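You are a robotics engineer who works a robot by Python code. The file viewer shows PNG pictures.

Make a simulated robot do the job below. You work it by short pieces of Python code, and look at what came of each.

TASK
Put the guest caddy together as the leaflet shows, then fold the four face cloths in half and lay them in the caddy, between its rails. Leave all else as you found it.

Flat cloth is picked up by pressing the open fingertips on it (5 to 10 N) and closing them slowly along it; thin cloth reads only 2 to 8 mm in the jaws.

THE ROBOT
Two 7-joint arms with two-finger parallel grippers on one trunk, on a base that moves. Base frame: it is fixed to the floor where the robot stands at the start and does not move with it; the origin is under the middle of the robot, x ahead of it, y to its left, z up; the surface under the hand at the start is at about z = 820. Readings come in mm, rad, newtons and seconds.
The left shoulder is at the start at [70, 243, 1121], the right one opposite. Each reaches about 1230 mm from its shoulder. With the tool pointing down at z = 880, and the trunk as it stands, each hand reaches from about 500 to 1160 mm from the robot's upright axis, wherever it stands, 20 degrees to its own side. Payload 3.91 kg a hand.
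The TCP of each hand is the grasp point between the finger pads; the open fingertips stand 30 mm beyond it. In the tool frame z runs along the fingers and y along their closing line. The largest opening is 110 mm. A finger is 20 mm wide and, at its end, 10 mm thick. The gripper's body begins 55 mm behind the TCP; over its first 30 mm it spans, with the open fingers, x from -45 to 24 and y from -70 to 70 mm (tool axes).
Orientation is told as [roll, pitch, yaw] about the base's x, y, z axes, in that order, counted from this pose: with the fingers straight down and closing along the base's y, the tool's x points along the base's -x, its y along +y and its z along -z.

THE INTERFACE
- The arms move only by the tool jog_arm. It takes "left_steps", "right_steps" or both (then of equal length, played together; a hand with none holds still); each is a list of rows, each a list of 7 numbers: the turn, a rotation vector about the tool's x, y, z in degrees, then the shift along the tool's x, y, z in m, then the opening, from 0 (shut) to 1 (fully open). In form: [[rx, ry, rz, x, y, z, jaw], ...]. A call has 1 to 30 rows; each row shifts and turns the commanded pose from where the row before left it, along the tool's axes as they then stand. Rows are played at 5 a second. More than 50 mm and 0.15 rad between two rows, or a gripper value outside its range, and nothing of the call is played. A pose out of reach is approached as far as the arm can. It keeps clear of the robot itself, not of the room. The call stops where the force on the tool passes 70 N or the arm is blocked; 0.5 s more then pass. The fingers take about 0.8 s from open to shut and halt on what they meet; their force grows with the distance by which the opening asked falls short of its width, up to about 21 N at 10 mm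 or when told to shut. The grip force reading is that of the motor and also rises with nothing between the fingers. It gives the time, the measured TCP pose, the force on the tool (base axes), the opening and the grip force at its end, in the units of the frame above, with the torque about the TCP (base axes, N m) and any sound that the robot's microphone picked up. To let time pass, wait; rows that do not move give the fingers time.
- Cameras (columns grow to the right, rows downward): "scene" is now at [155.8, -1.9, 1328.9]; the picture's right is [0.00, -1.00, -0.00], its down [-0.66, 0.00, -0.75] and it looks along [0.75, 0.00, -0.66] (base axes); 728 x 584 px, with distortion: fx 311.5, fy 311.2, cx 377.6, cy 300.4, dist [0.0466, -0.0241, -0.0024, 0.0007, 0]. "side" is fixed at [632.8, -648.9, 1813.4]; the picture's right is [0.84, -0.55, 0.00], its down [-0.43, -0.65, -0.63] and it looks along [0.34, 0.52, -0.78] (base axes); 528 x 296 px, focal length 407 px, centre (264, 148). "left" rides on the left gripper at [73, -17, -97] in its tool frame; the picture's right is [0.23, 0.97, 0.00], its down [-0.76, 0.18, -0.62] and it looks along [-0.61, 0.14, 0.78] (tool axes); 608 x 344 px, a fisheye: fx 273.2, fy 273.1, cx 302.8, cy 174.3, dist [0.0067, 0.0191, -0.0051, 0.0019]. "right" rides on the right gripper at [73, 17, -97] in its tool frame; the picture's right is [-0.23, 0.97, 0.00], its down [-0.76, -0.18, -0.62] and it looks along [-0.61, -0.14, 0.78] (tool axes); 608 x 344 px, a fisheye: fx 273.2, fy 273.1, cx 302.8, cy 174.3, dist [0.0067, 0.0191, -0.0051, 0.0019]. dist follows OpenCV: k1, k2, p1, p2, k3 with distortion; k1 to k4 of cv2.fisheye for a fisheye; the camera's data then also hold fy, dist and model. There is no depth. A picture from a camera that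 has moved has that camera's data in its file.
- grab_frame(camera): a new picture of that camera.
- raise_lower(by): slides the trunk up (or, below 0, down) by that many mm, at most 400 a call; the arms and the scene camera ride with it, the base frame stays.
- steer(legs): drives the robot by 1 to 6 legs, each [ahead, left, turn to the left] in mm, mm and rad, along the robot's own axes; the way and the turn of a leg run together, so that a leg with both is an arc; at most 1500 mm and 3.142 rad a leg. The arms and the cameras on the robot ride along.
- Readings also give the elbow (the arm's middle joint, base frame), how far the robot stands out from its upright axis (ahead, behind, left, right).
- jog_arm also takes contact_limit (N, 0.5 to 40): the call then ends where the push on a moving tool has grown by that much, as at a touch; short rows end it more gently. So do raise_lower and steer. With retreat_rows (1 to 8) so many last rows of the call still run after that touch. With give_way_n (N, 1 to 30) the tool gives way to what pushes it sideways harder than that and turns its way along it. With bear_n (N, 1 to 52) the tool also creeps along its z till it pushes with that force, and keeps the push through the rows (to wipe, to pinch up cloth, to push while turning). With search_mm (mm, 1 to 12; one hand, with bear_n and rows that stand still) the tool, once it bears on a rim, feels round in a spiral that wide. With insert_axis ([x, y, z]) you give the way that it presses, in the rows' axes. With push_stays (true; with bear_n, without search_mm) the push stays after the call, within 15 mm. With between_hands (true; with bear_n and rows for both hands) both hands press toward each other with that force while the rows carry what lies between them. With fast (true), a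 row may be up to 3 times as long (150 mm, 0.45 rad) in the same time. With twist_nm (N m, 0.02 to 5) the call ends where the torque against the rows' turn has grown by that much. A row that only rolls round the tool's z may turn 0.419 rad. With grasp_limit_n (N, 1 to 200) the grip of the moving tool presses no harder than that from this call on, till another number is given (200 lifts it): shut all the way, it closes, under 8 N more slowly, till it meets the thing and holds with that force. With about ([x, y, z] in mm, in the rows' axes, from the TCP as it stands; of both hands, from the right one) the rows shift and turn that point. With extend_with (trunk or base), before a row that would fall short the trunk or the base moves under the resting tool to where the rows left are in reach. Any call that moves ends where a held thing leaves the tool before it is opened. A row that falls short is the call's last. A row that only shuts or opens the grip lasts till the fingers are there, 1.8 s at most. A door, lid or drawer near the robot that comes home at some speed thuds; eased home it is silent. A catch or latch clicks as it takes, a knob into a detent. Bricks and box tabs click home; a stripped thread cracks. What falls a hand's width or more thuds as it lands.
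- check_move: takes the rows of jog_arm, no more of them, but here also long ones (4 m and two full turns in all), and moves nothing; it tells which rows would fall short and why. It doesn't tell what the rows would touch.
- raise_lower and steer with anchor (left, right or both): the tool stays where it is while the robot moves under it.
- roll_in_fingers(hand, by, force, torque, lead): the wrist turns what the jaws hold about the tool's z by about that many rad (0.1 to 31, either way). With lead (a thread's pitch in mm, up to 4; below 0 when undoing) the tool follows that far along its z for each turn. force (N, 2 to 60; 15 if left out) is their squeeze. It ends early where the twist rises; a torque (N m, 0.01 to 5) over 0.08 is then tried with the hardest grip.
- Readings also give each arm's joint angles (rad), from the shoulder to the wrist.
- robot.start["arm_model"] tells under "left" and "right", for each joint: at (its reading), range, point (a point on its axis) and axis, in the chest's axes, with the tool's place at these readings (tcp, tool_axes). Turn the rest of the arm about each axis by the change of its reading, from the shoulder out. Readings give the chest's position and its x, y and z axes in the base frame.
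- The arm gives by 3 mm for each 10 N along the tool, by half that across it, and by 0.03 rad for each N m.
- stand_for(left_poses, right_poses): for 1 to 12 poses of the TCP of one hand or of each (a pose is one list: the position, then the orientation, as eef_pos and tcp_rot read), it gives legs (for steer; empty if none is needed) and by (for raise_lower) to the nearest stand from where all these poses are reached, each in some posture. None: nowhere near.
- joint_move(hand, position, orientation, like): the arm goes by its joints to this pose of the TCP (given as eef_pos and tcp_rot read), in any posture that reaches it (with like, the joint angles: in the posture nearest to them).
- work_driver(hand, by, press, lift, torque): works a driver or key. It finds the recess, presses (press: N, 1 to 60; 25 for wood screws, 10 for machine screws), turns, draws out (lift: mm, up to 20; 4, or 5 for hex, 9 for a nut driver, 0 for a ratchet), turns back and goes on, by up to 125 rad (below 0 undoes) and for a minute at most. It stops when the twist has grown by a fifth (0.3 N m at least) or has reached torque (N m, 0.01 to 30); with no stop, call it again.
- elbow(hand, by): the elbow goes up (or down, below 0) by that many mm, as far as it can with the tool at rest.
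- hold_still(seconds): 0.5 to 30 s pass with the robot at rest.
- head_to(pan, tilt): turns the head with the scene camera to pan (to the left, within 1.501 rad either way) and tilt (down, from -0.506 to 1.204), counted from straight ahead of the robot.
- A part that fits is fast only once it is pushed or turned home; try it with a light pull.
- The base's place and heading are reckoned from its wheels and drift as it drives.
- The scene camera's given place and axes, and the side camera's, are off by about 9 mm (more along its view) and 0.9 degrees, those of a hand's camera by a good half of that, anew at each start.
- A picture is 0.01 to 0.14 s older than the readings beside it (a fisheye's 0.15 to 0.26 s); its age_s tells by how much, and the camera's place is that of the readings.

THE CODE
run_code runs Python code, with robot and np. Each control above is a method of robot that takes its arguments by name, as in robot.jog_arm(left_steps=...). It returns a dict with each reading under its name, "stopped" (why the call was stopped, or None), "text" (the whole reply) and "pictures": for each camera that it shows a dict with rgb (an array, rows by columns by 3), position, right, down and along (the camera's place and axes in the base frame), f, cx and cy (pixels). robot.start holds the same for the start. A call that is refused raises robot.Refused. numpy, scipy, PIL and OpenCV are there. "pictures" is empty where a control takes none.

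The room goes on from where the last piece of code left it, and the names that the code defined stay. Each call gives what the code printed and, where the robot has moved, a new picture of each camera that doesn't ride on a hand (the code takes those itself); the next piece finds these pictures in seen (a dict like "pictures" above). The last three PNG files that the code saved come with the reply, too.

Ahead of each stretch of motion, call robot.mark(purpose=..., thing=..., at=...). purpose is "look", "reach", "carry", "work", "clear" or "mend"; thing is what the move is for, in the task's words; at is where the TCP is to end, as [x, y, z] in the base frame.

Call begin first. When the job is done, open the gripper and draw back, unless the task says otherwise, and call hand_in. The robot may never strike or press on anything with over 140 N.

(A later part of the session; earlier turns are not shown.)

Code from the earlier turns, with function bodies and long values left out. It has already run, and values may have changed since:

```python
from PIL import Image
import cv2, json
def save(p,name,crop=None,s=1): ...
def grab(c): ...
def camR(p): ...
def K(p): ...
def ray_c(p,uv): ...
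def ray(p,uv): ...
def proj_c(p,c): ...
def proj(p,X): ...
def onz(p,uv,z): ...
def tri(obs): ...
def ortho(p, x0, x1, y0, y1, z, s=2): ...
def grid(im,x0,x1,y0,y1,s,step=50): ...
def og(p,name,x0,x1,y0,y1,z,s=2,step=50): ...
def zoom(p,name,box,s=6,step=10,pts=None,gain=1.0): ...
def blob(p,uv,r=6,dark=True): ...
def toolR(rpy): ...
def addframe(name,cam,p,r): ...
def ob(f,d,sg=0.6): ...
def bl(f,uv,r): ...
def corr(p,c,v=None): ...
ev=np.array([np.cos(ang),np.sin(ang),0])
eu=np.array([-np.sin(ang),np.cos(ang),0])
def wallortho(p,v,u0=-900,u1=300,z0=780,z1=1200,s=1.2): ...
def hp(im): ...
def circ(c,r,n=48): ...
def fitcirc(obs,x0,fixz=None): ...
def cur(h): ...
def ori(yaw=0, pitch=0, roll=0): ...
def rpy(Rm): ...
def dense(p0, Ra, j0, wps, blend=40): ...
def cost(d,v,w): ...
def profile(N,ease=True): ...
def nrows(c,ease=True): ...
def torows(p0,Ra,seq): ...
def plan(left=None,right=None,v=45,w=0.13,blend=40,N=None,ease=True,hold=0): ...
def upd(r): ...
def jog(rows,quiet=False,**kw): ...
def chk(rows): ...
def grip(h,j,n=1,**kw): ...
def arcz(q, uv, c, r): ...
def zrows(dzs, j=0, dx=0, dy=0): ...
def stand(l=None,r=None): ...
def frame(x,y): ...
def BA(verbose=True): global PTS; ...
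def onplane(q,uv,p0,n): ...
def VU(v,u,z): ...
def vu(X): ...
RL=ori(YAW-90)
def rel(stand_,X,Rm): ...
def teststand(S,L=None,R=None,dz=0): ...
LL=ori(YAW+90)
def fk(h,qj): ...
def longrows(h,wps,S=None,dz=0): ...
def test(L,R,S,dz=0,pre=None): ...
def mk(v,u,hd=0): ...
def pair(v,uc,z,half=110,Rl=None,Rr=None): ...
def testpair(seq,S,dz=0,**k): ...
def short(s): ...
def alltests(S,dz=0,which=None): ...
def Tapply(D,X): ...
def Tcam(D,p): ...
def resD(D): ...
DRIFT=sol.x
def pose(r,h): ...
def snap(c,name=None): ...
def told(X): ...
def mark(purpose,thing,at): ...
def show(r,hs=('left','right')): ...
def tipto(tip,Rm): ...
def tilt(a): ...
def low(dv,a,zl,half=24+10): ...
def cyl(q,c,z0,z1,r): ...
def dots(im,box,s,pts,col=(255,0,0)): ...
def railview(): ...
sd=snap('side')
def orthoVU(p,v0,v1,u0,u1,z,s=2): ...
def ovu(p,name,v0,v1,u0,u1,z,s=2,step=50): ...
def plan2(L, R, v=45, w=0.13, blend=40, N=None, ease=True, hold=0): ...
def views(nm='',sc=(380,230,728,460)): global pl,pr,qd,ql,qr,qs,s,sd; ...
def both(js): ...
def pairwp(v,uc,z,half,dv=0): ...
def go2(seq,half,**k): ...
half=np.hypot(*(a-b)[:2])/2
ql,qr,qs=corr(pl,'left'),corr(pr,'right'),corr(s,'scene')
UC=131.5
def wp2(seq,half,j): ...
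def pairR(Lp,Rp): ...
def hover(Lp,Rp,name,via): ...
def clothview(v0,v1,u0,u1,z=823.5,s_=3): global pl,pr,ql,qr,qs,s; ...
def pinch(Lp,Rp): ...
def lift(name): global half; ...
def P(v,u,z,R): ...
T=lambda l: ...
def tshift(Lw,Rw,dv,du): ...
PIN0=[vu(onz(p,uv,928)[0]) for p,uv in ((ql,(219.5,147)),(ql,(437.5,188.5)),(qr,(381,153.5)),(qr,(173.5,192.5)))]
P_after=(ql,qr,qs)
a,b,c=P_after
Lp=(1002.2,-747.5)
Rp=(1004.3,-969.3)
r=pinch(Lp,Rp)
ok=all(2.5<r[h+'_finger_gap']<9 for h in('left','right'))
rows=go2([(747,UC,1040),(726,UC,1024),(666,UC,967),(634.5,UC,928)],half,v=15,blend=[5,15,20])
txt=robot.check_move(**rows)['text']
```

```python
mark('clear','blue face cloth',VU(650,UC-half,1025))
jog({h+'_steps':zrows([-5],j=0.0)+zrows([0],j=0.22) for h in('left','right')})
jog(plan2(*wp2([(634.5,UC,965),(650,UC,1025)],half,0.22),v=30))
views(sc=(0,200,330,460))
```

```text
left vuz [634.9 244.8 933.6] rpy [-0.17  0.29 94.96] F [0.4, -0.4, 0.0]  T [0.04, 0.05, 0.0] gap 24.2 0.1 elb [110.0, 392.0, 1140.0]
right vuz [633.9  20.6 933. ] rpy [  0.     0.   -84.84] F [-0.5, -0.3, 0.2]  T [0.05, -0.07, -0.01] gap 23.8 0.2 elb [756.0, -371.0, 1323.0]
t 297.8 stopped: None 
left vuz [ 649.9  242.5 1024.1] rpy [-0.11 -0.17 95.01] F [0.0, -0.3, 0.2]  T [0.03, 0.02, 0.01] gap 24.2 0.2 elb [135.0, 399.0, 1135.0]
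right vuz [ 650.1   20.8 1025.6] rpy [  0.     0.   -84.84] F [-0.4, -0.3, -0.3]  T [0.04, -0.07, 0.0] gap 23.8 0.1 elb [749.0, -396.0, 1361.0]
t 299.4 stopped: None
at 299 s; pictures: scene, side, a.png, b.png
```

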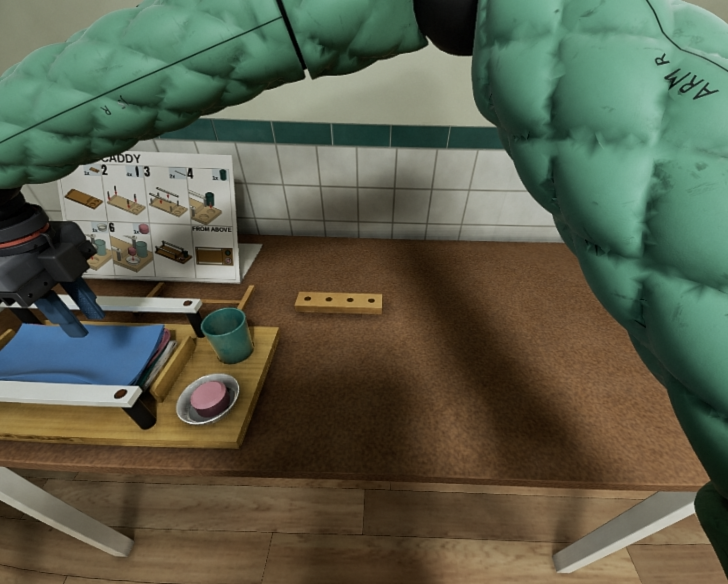

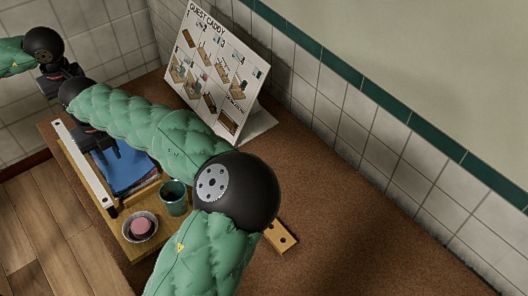

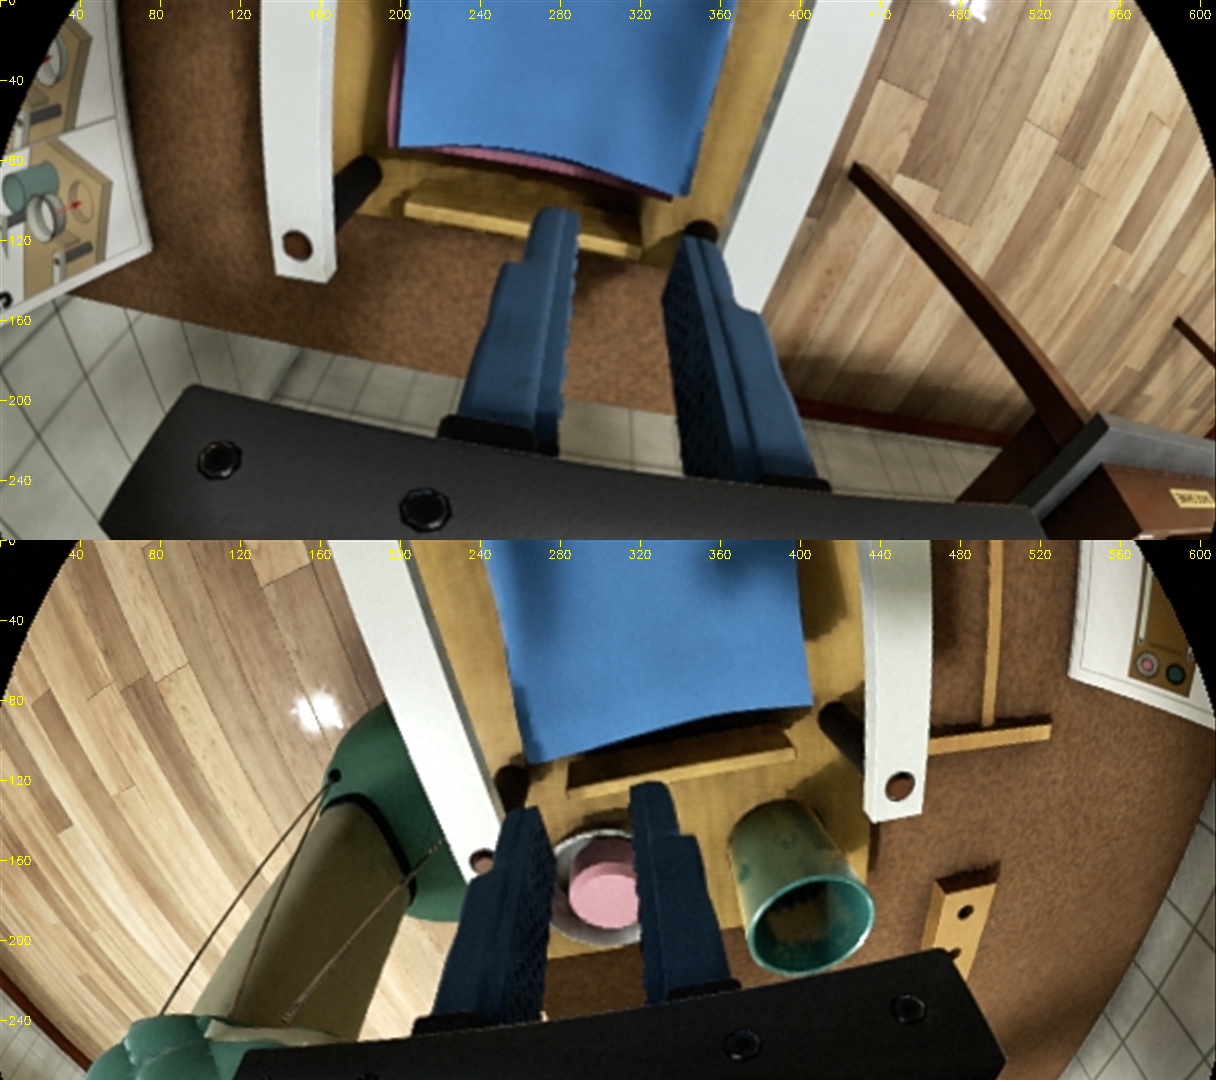

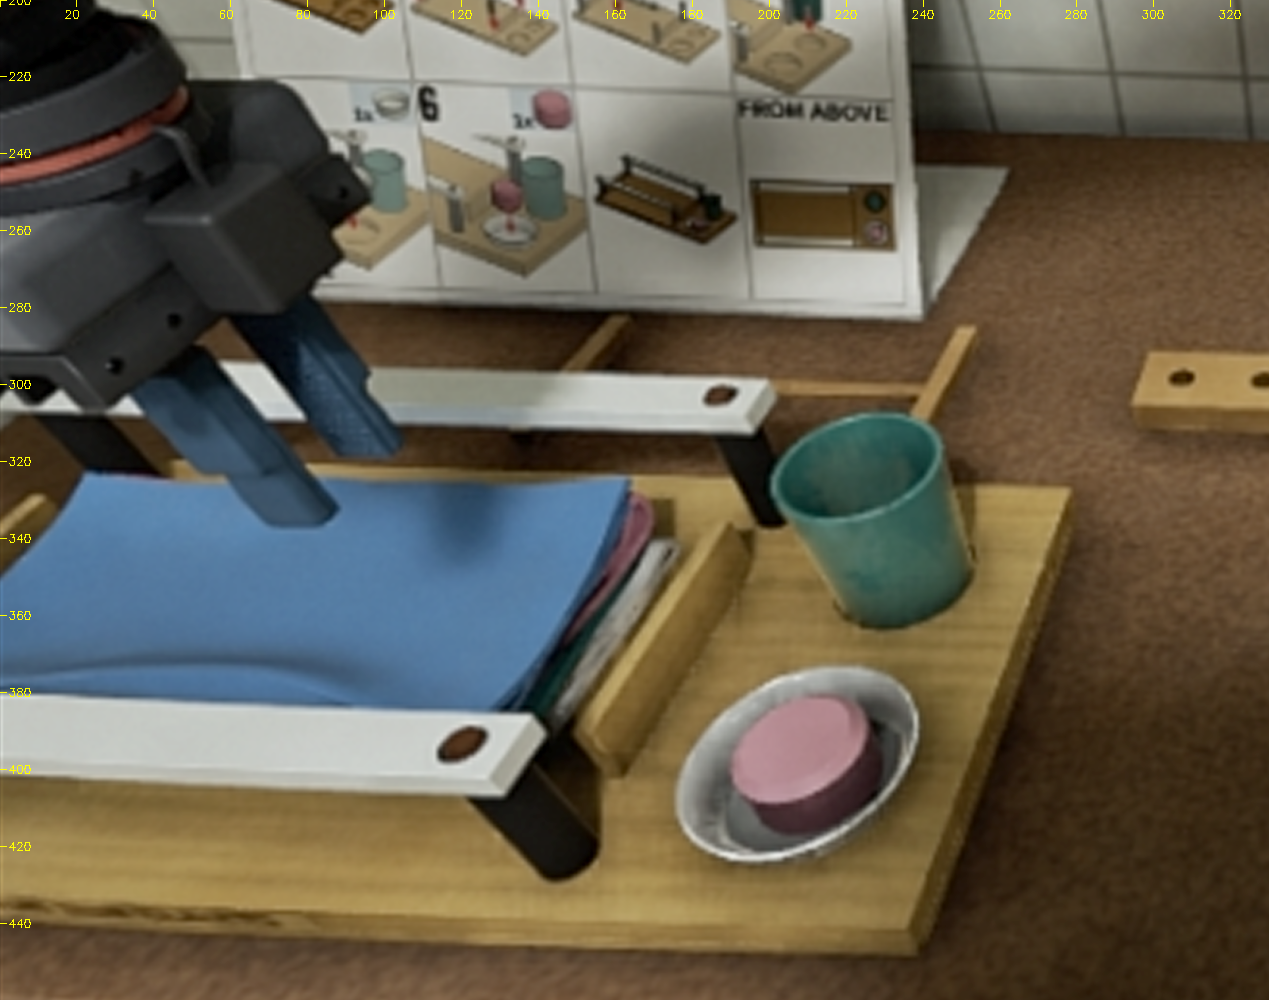

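```python
Lend=VU(500,270,1110); Rend=VU(680,-620,1090)
mark('clear','guest caddy',Rend)
rows=plan2([(VU(610,255,1075),LL,0.6),(Lend,LL,1.0)],[(VU(655,-110,1075),RL,0.6),(Rend,RL,1.0)],v=42,blend=[70])
txt=robot.check_move(**rows)['text']; print(len(rows['left_steps']),txt[:500])
if txt.startswith('every'):
    jog(rows)
    views(sc=(0,200,330,460))
    zoom(sd,'c.png',(30,70,250,270),5.5,step=20,gain=1.3)
```

```text
18 every row is in reach
left vuz [ 500.5  270.1 1110.6] rpy [ 0.23 -0.11 94.9 ] F [0.3, -0.4, 0.1]  T [0.04, 0.03, 0.0] gap 110.1 0.2 elb [-22.0, 324.0, 1200.1]
right vuz [ 677.3 -619.6 1089.4] rpy [ -0.11   0.11 -85.01] F [-0.5, -0.3, 0.3]  T [0.04, -0.07, -0.01] gap 109.8 0.0 elb [595.0, -1040.0, 1288.0]
t 304.0 stopped: None
at 304 s; pictures: scene, side, a.png, b.png, c.png
```

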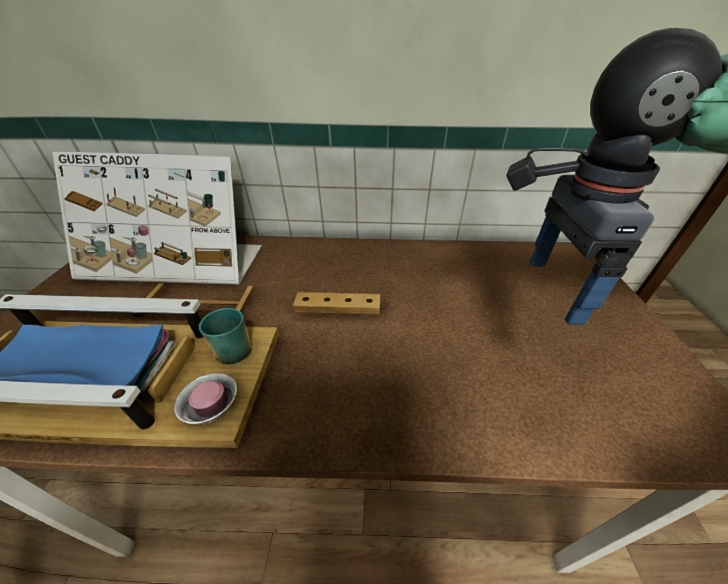

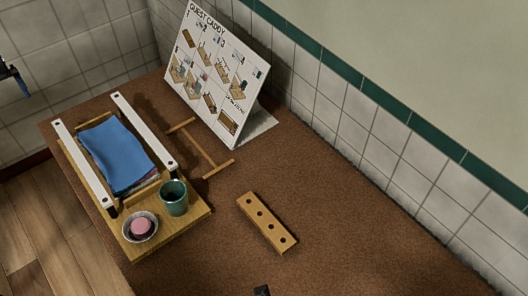

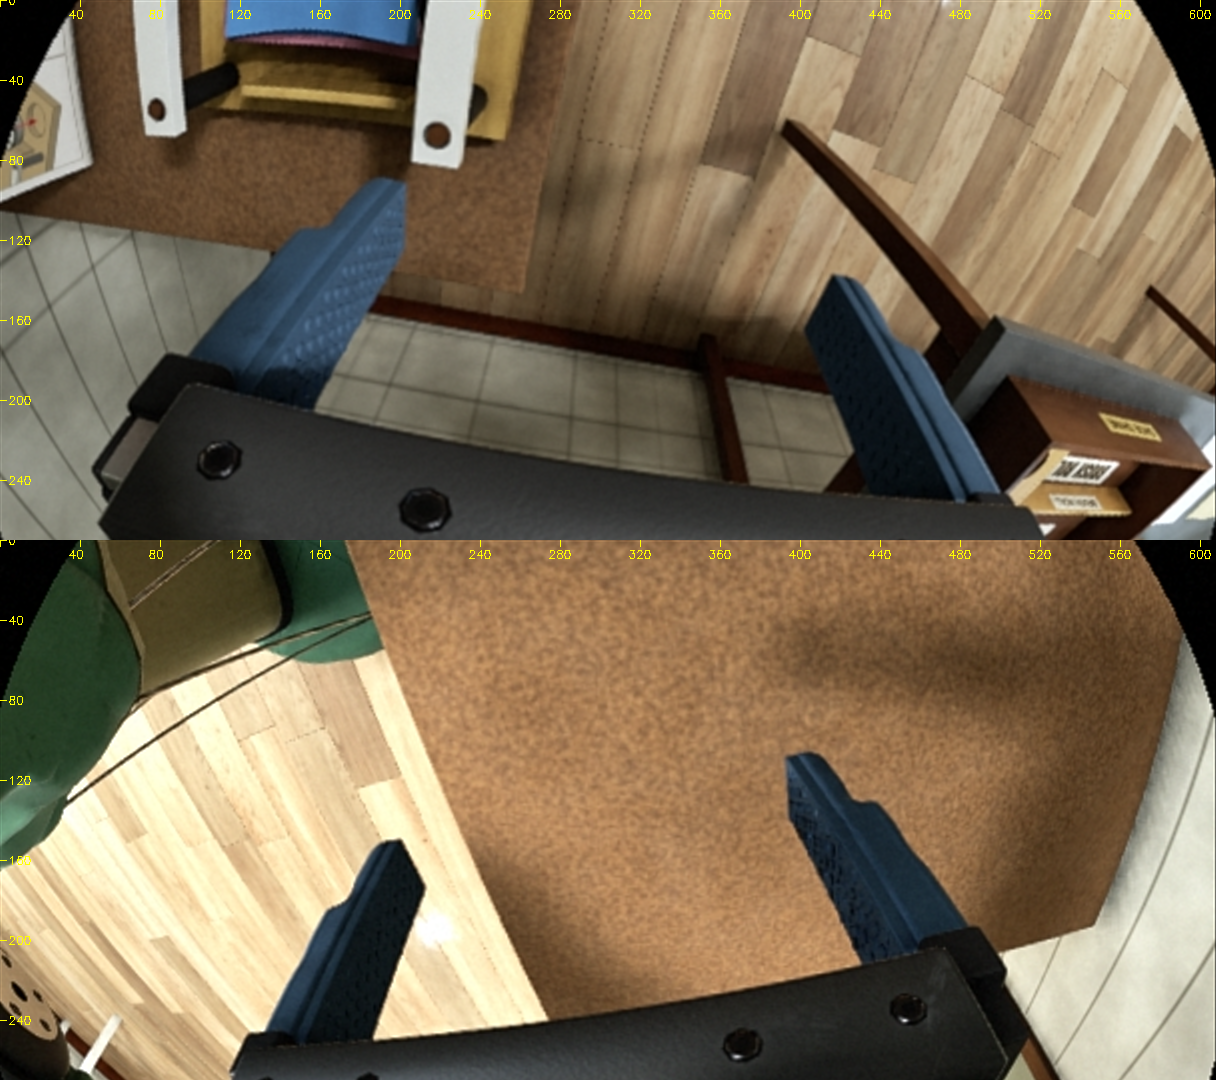

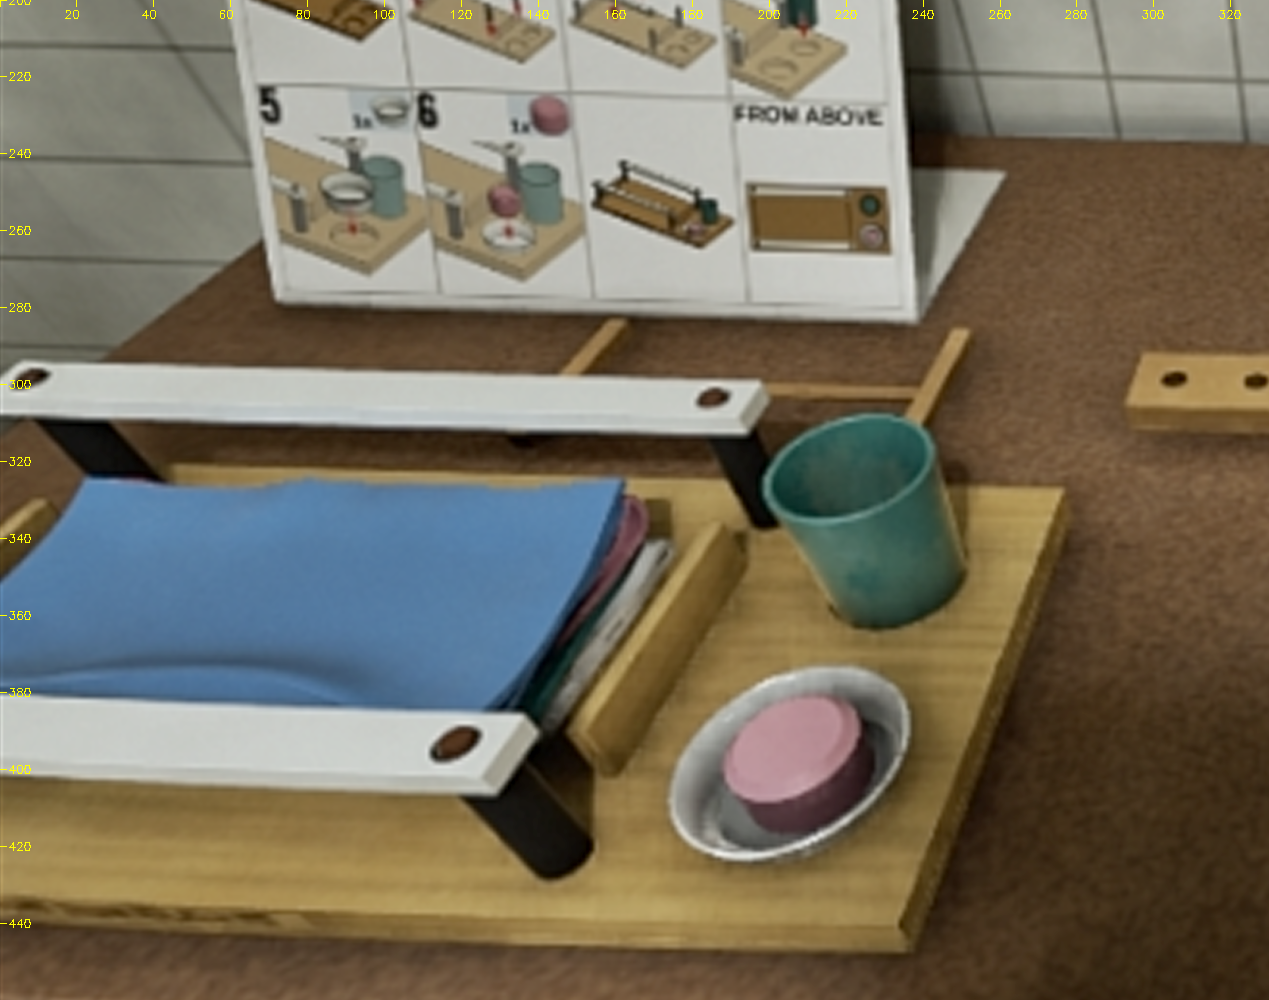

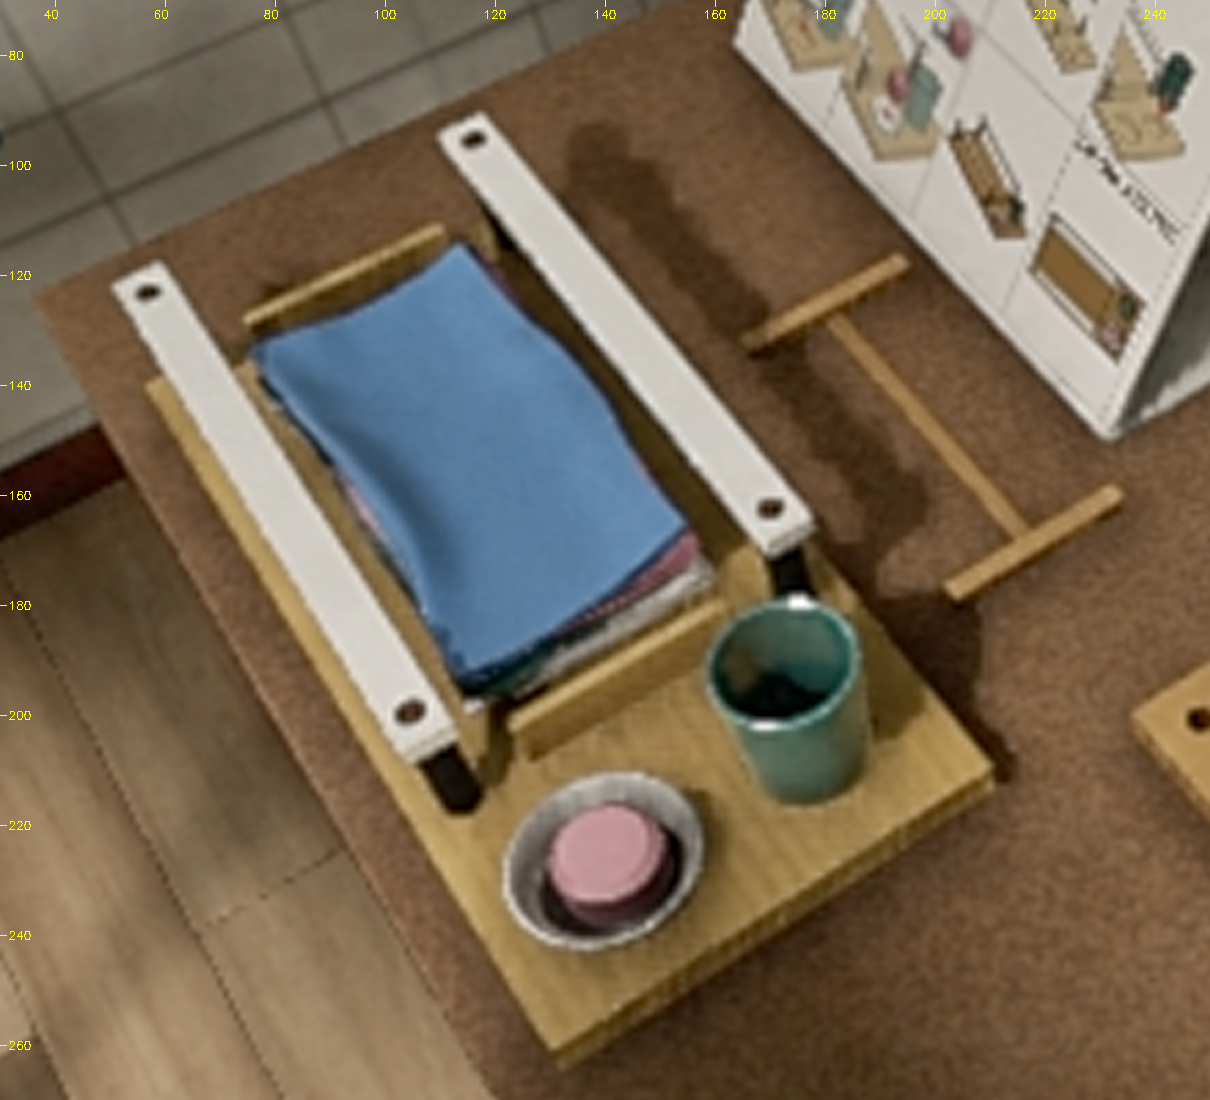

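```python
s0=robot.start['pictures']['side']['rgb']; sd=snap('side'); s=snap('scene'); qs=corr(s,'scene'); qd=corr(sd,'side')
im=np.vstack([s0,sd['rgb']]); Image.fromarray(cv2.resize(im,None,fx=2,fy=2,interpolation=cv2.INTER_CUBIC)).save('a.png')
zoom(s,'b.png',(45,145,255,290),6.5,step=50,gain=1.1)
print([np.round(vu(onz(qd,uv,900)[0])) for uv in ((75.5,133.5),(113.5,114),(155,165),(114,193.5))])
print([np.round(vu(onz(qd,uv,928)[0])) for uv in ((57,123),(116,95),(170,162.5),(104.5,199.3))])
```

```text
[array([619., 252., 900.]), array([742., 256., 900.]), array([748.,   4., 900.]), array([618., -12., 900.])]
[array([591., 295., 928.]), array([779., 296., 928.]), array([779., -35., 928.]), array([590., -34., 928.])]
at 304 s; pictures: a.png, b.png
```

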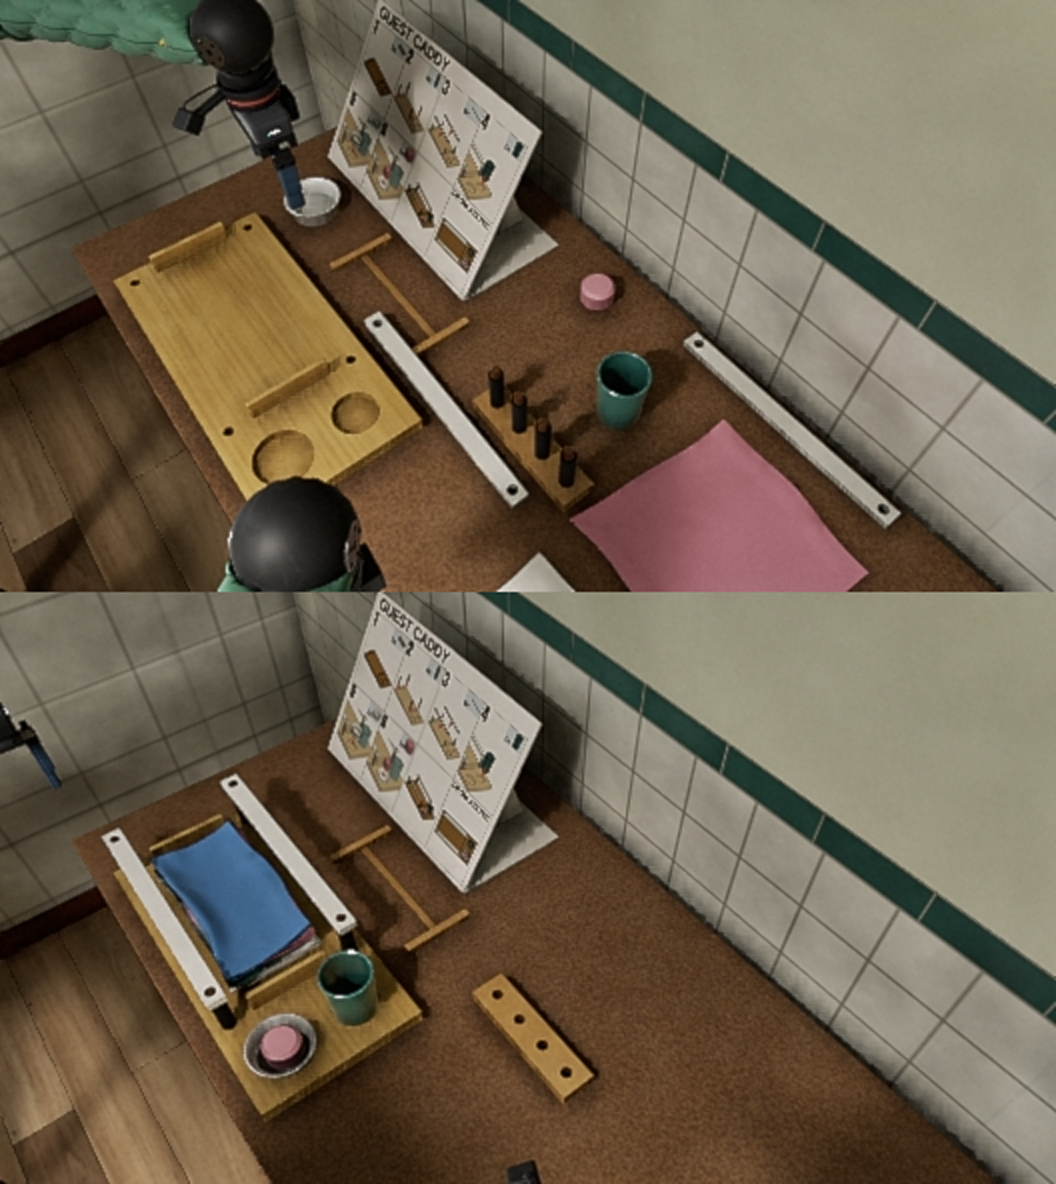

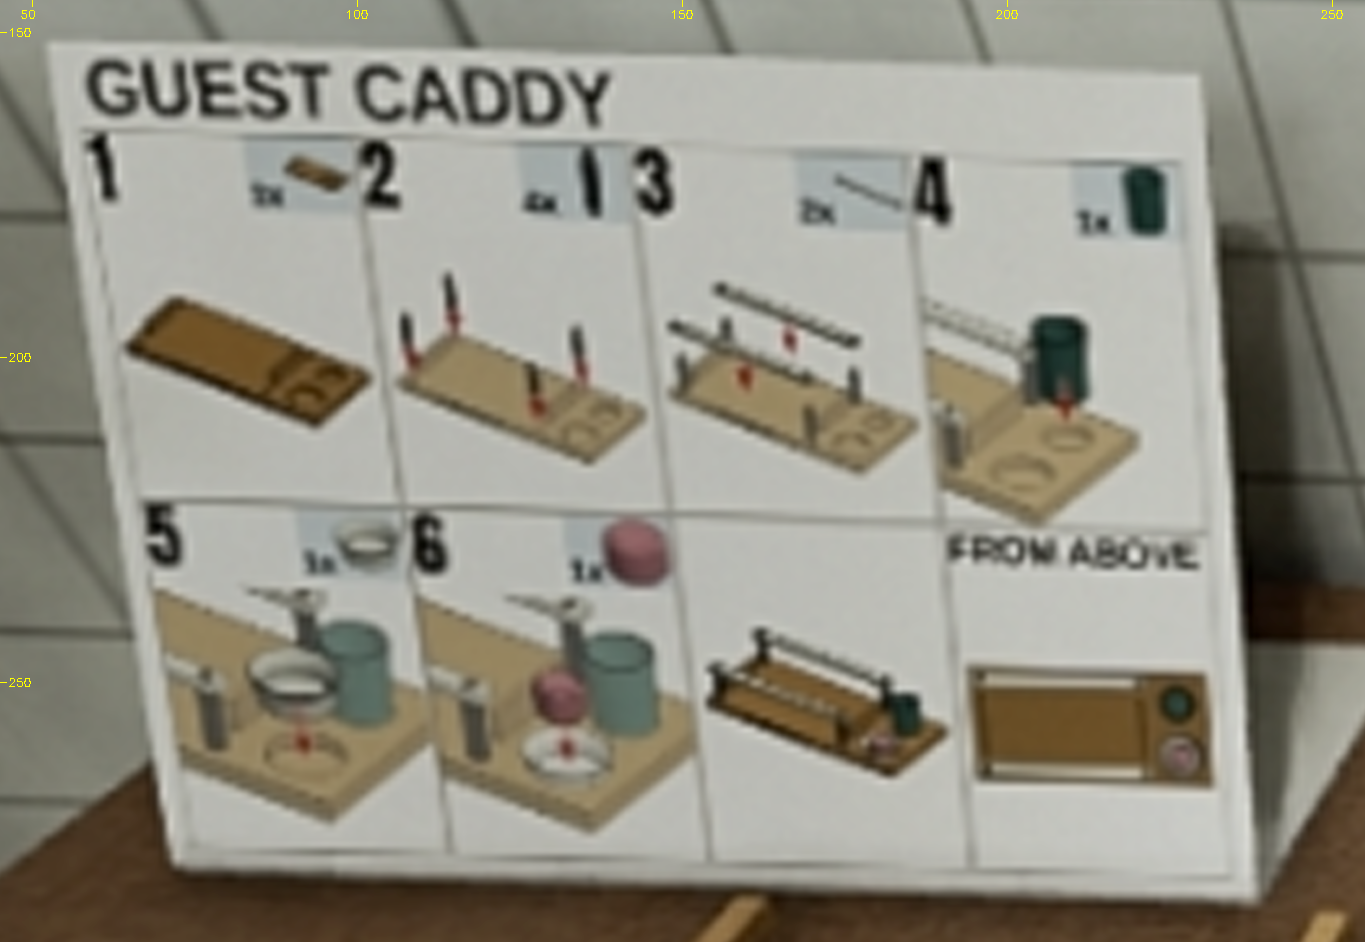

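Request:
hand_in()

```text
Handed in.
```

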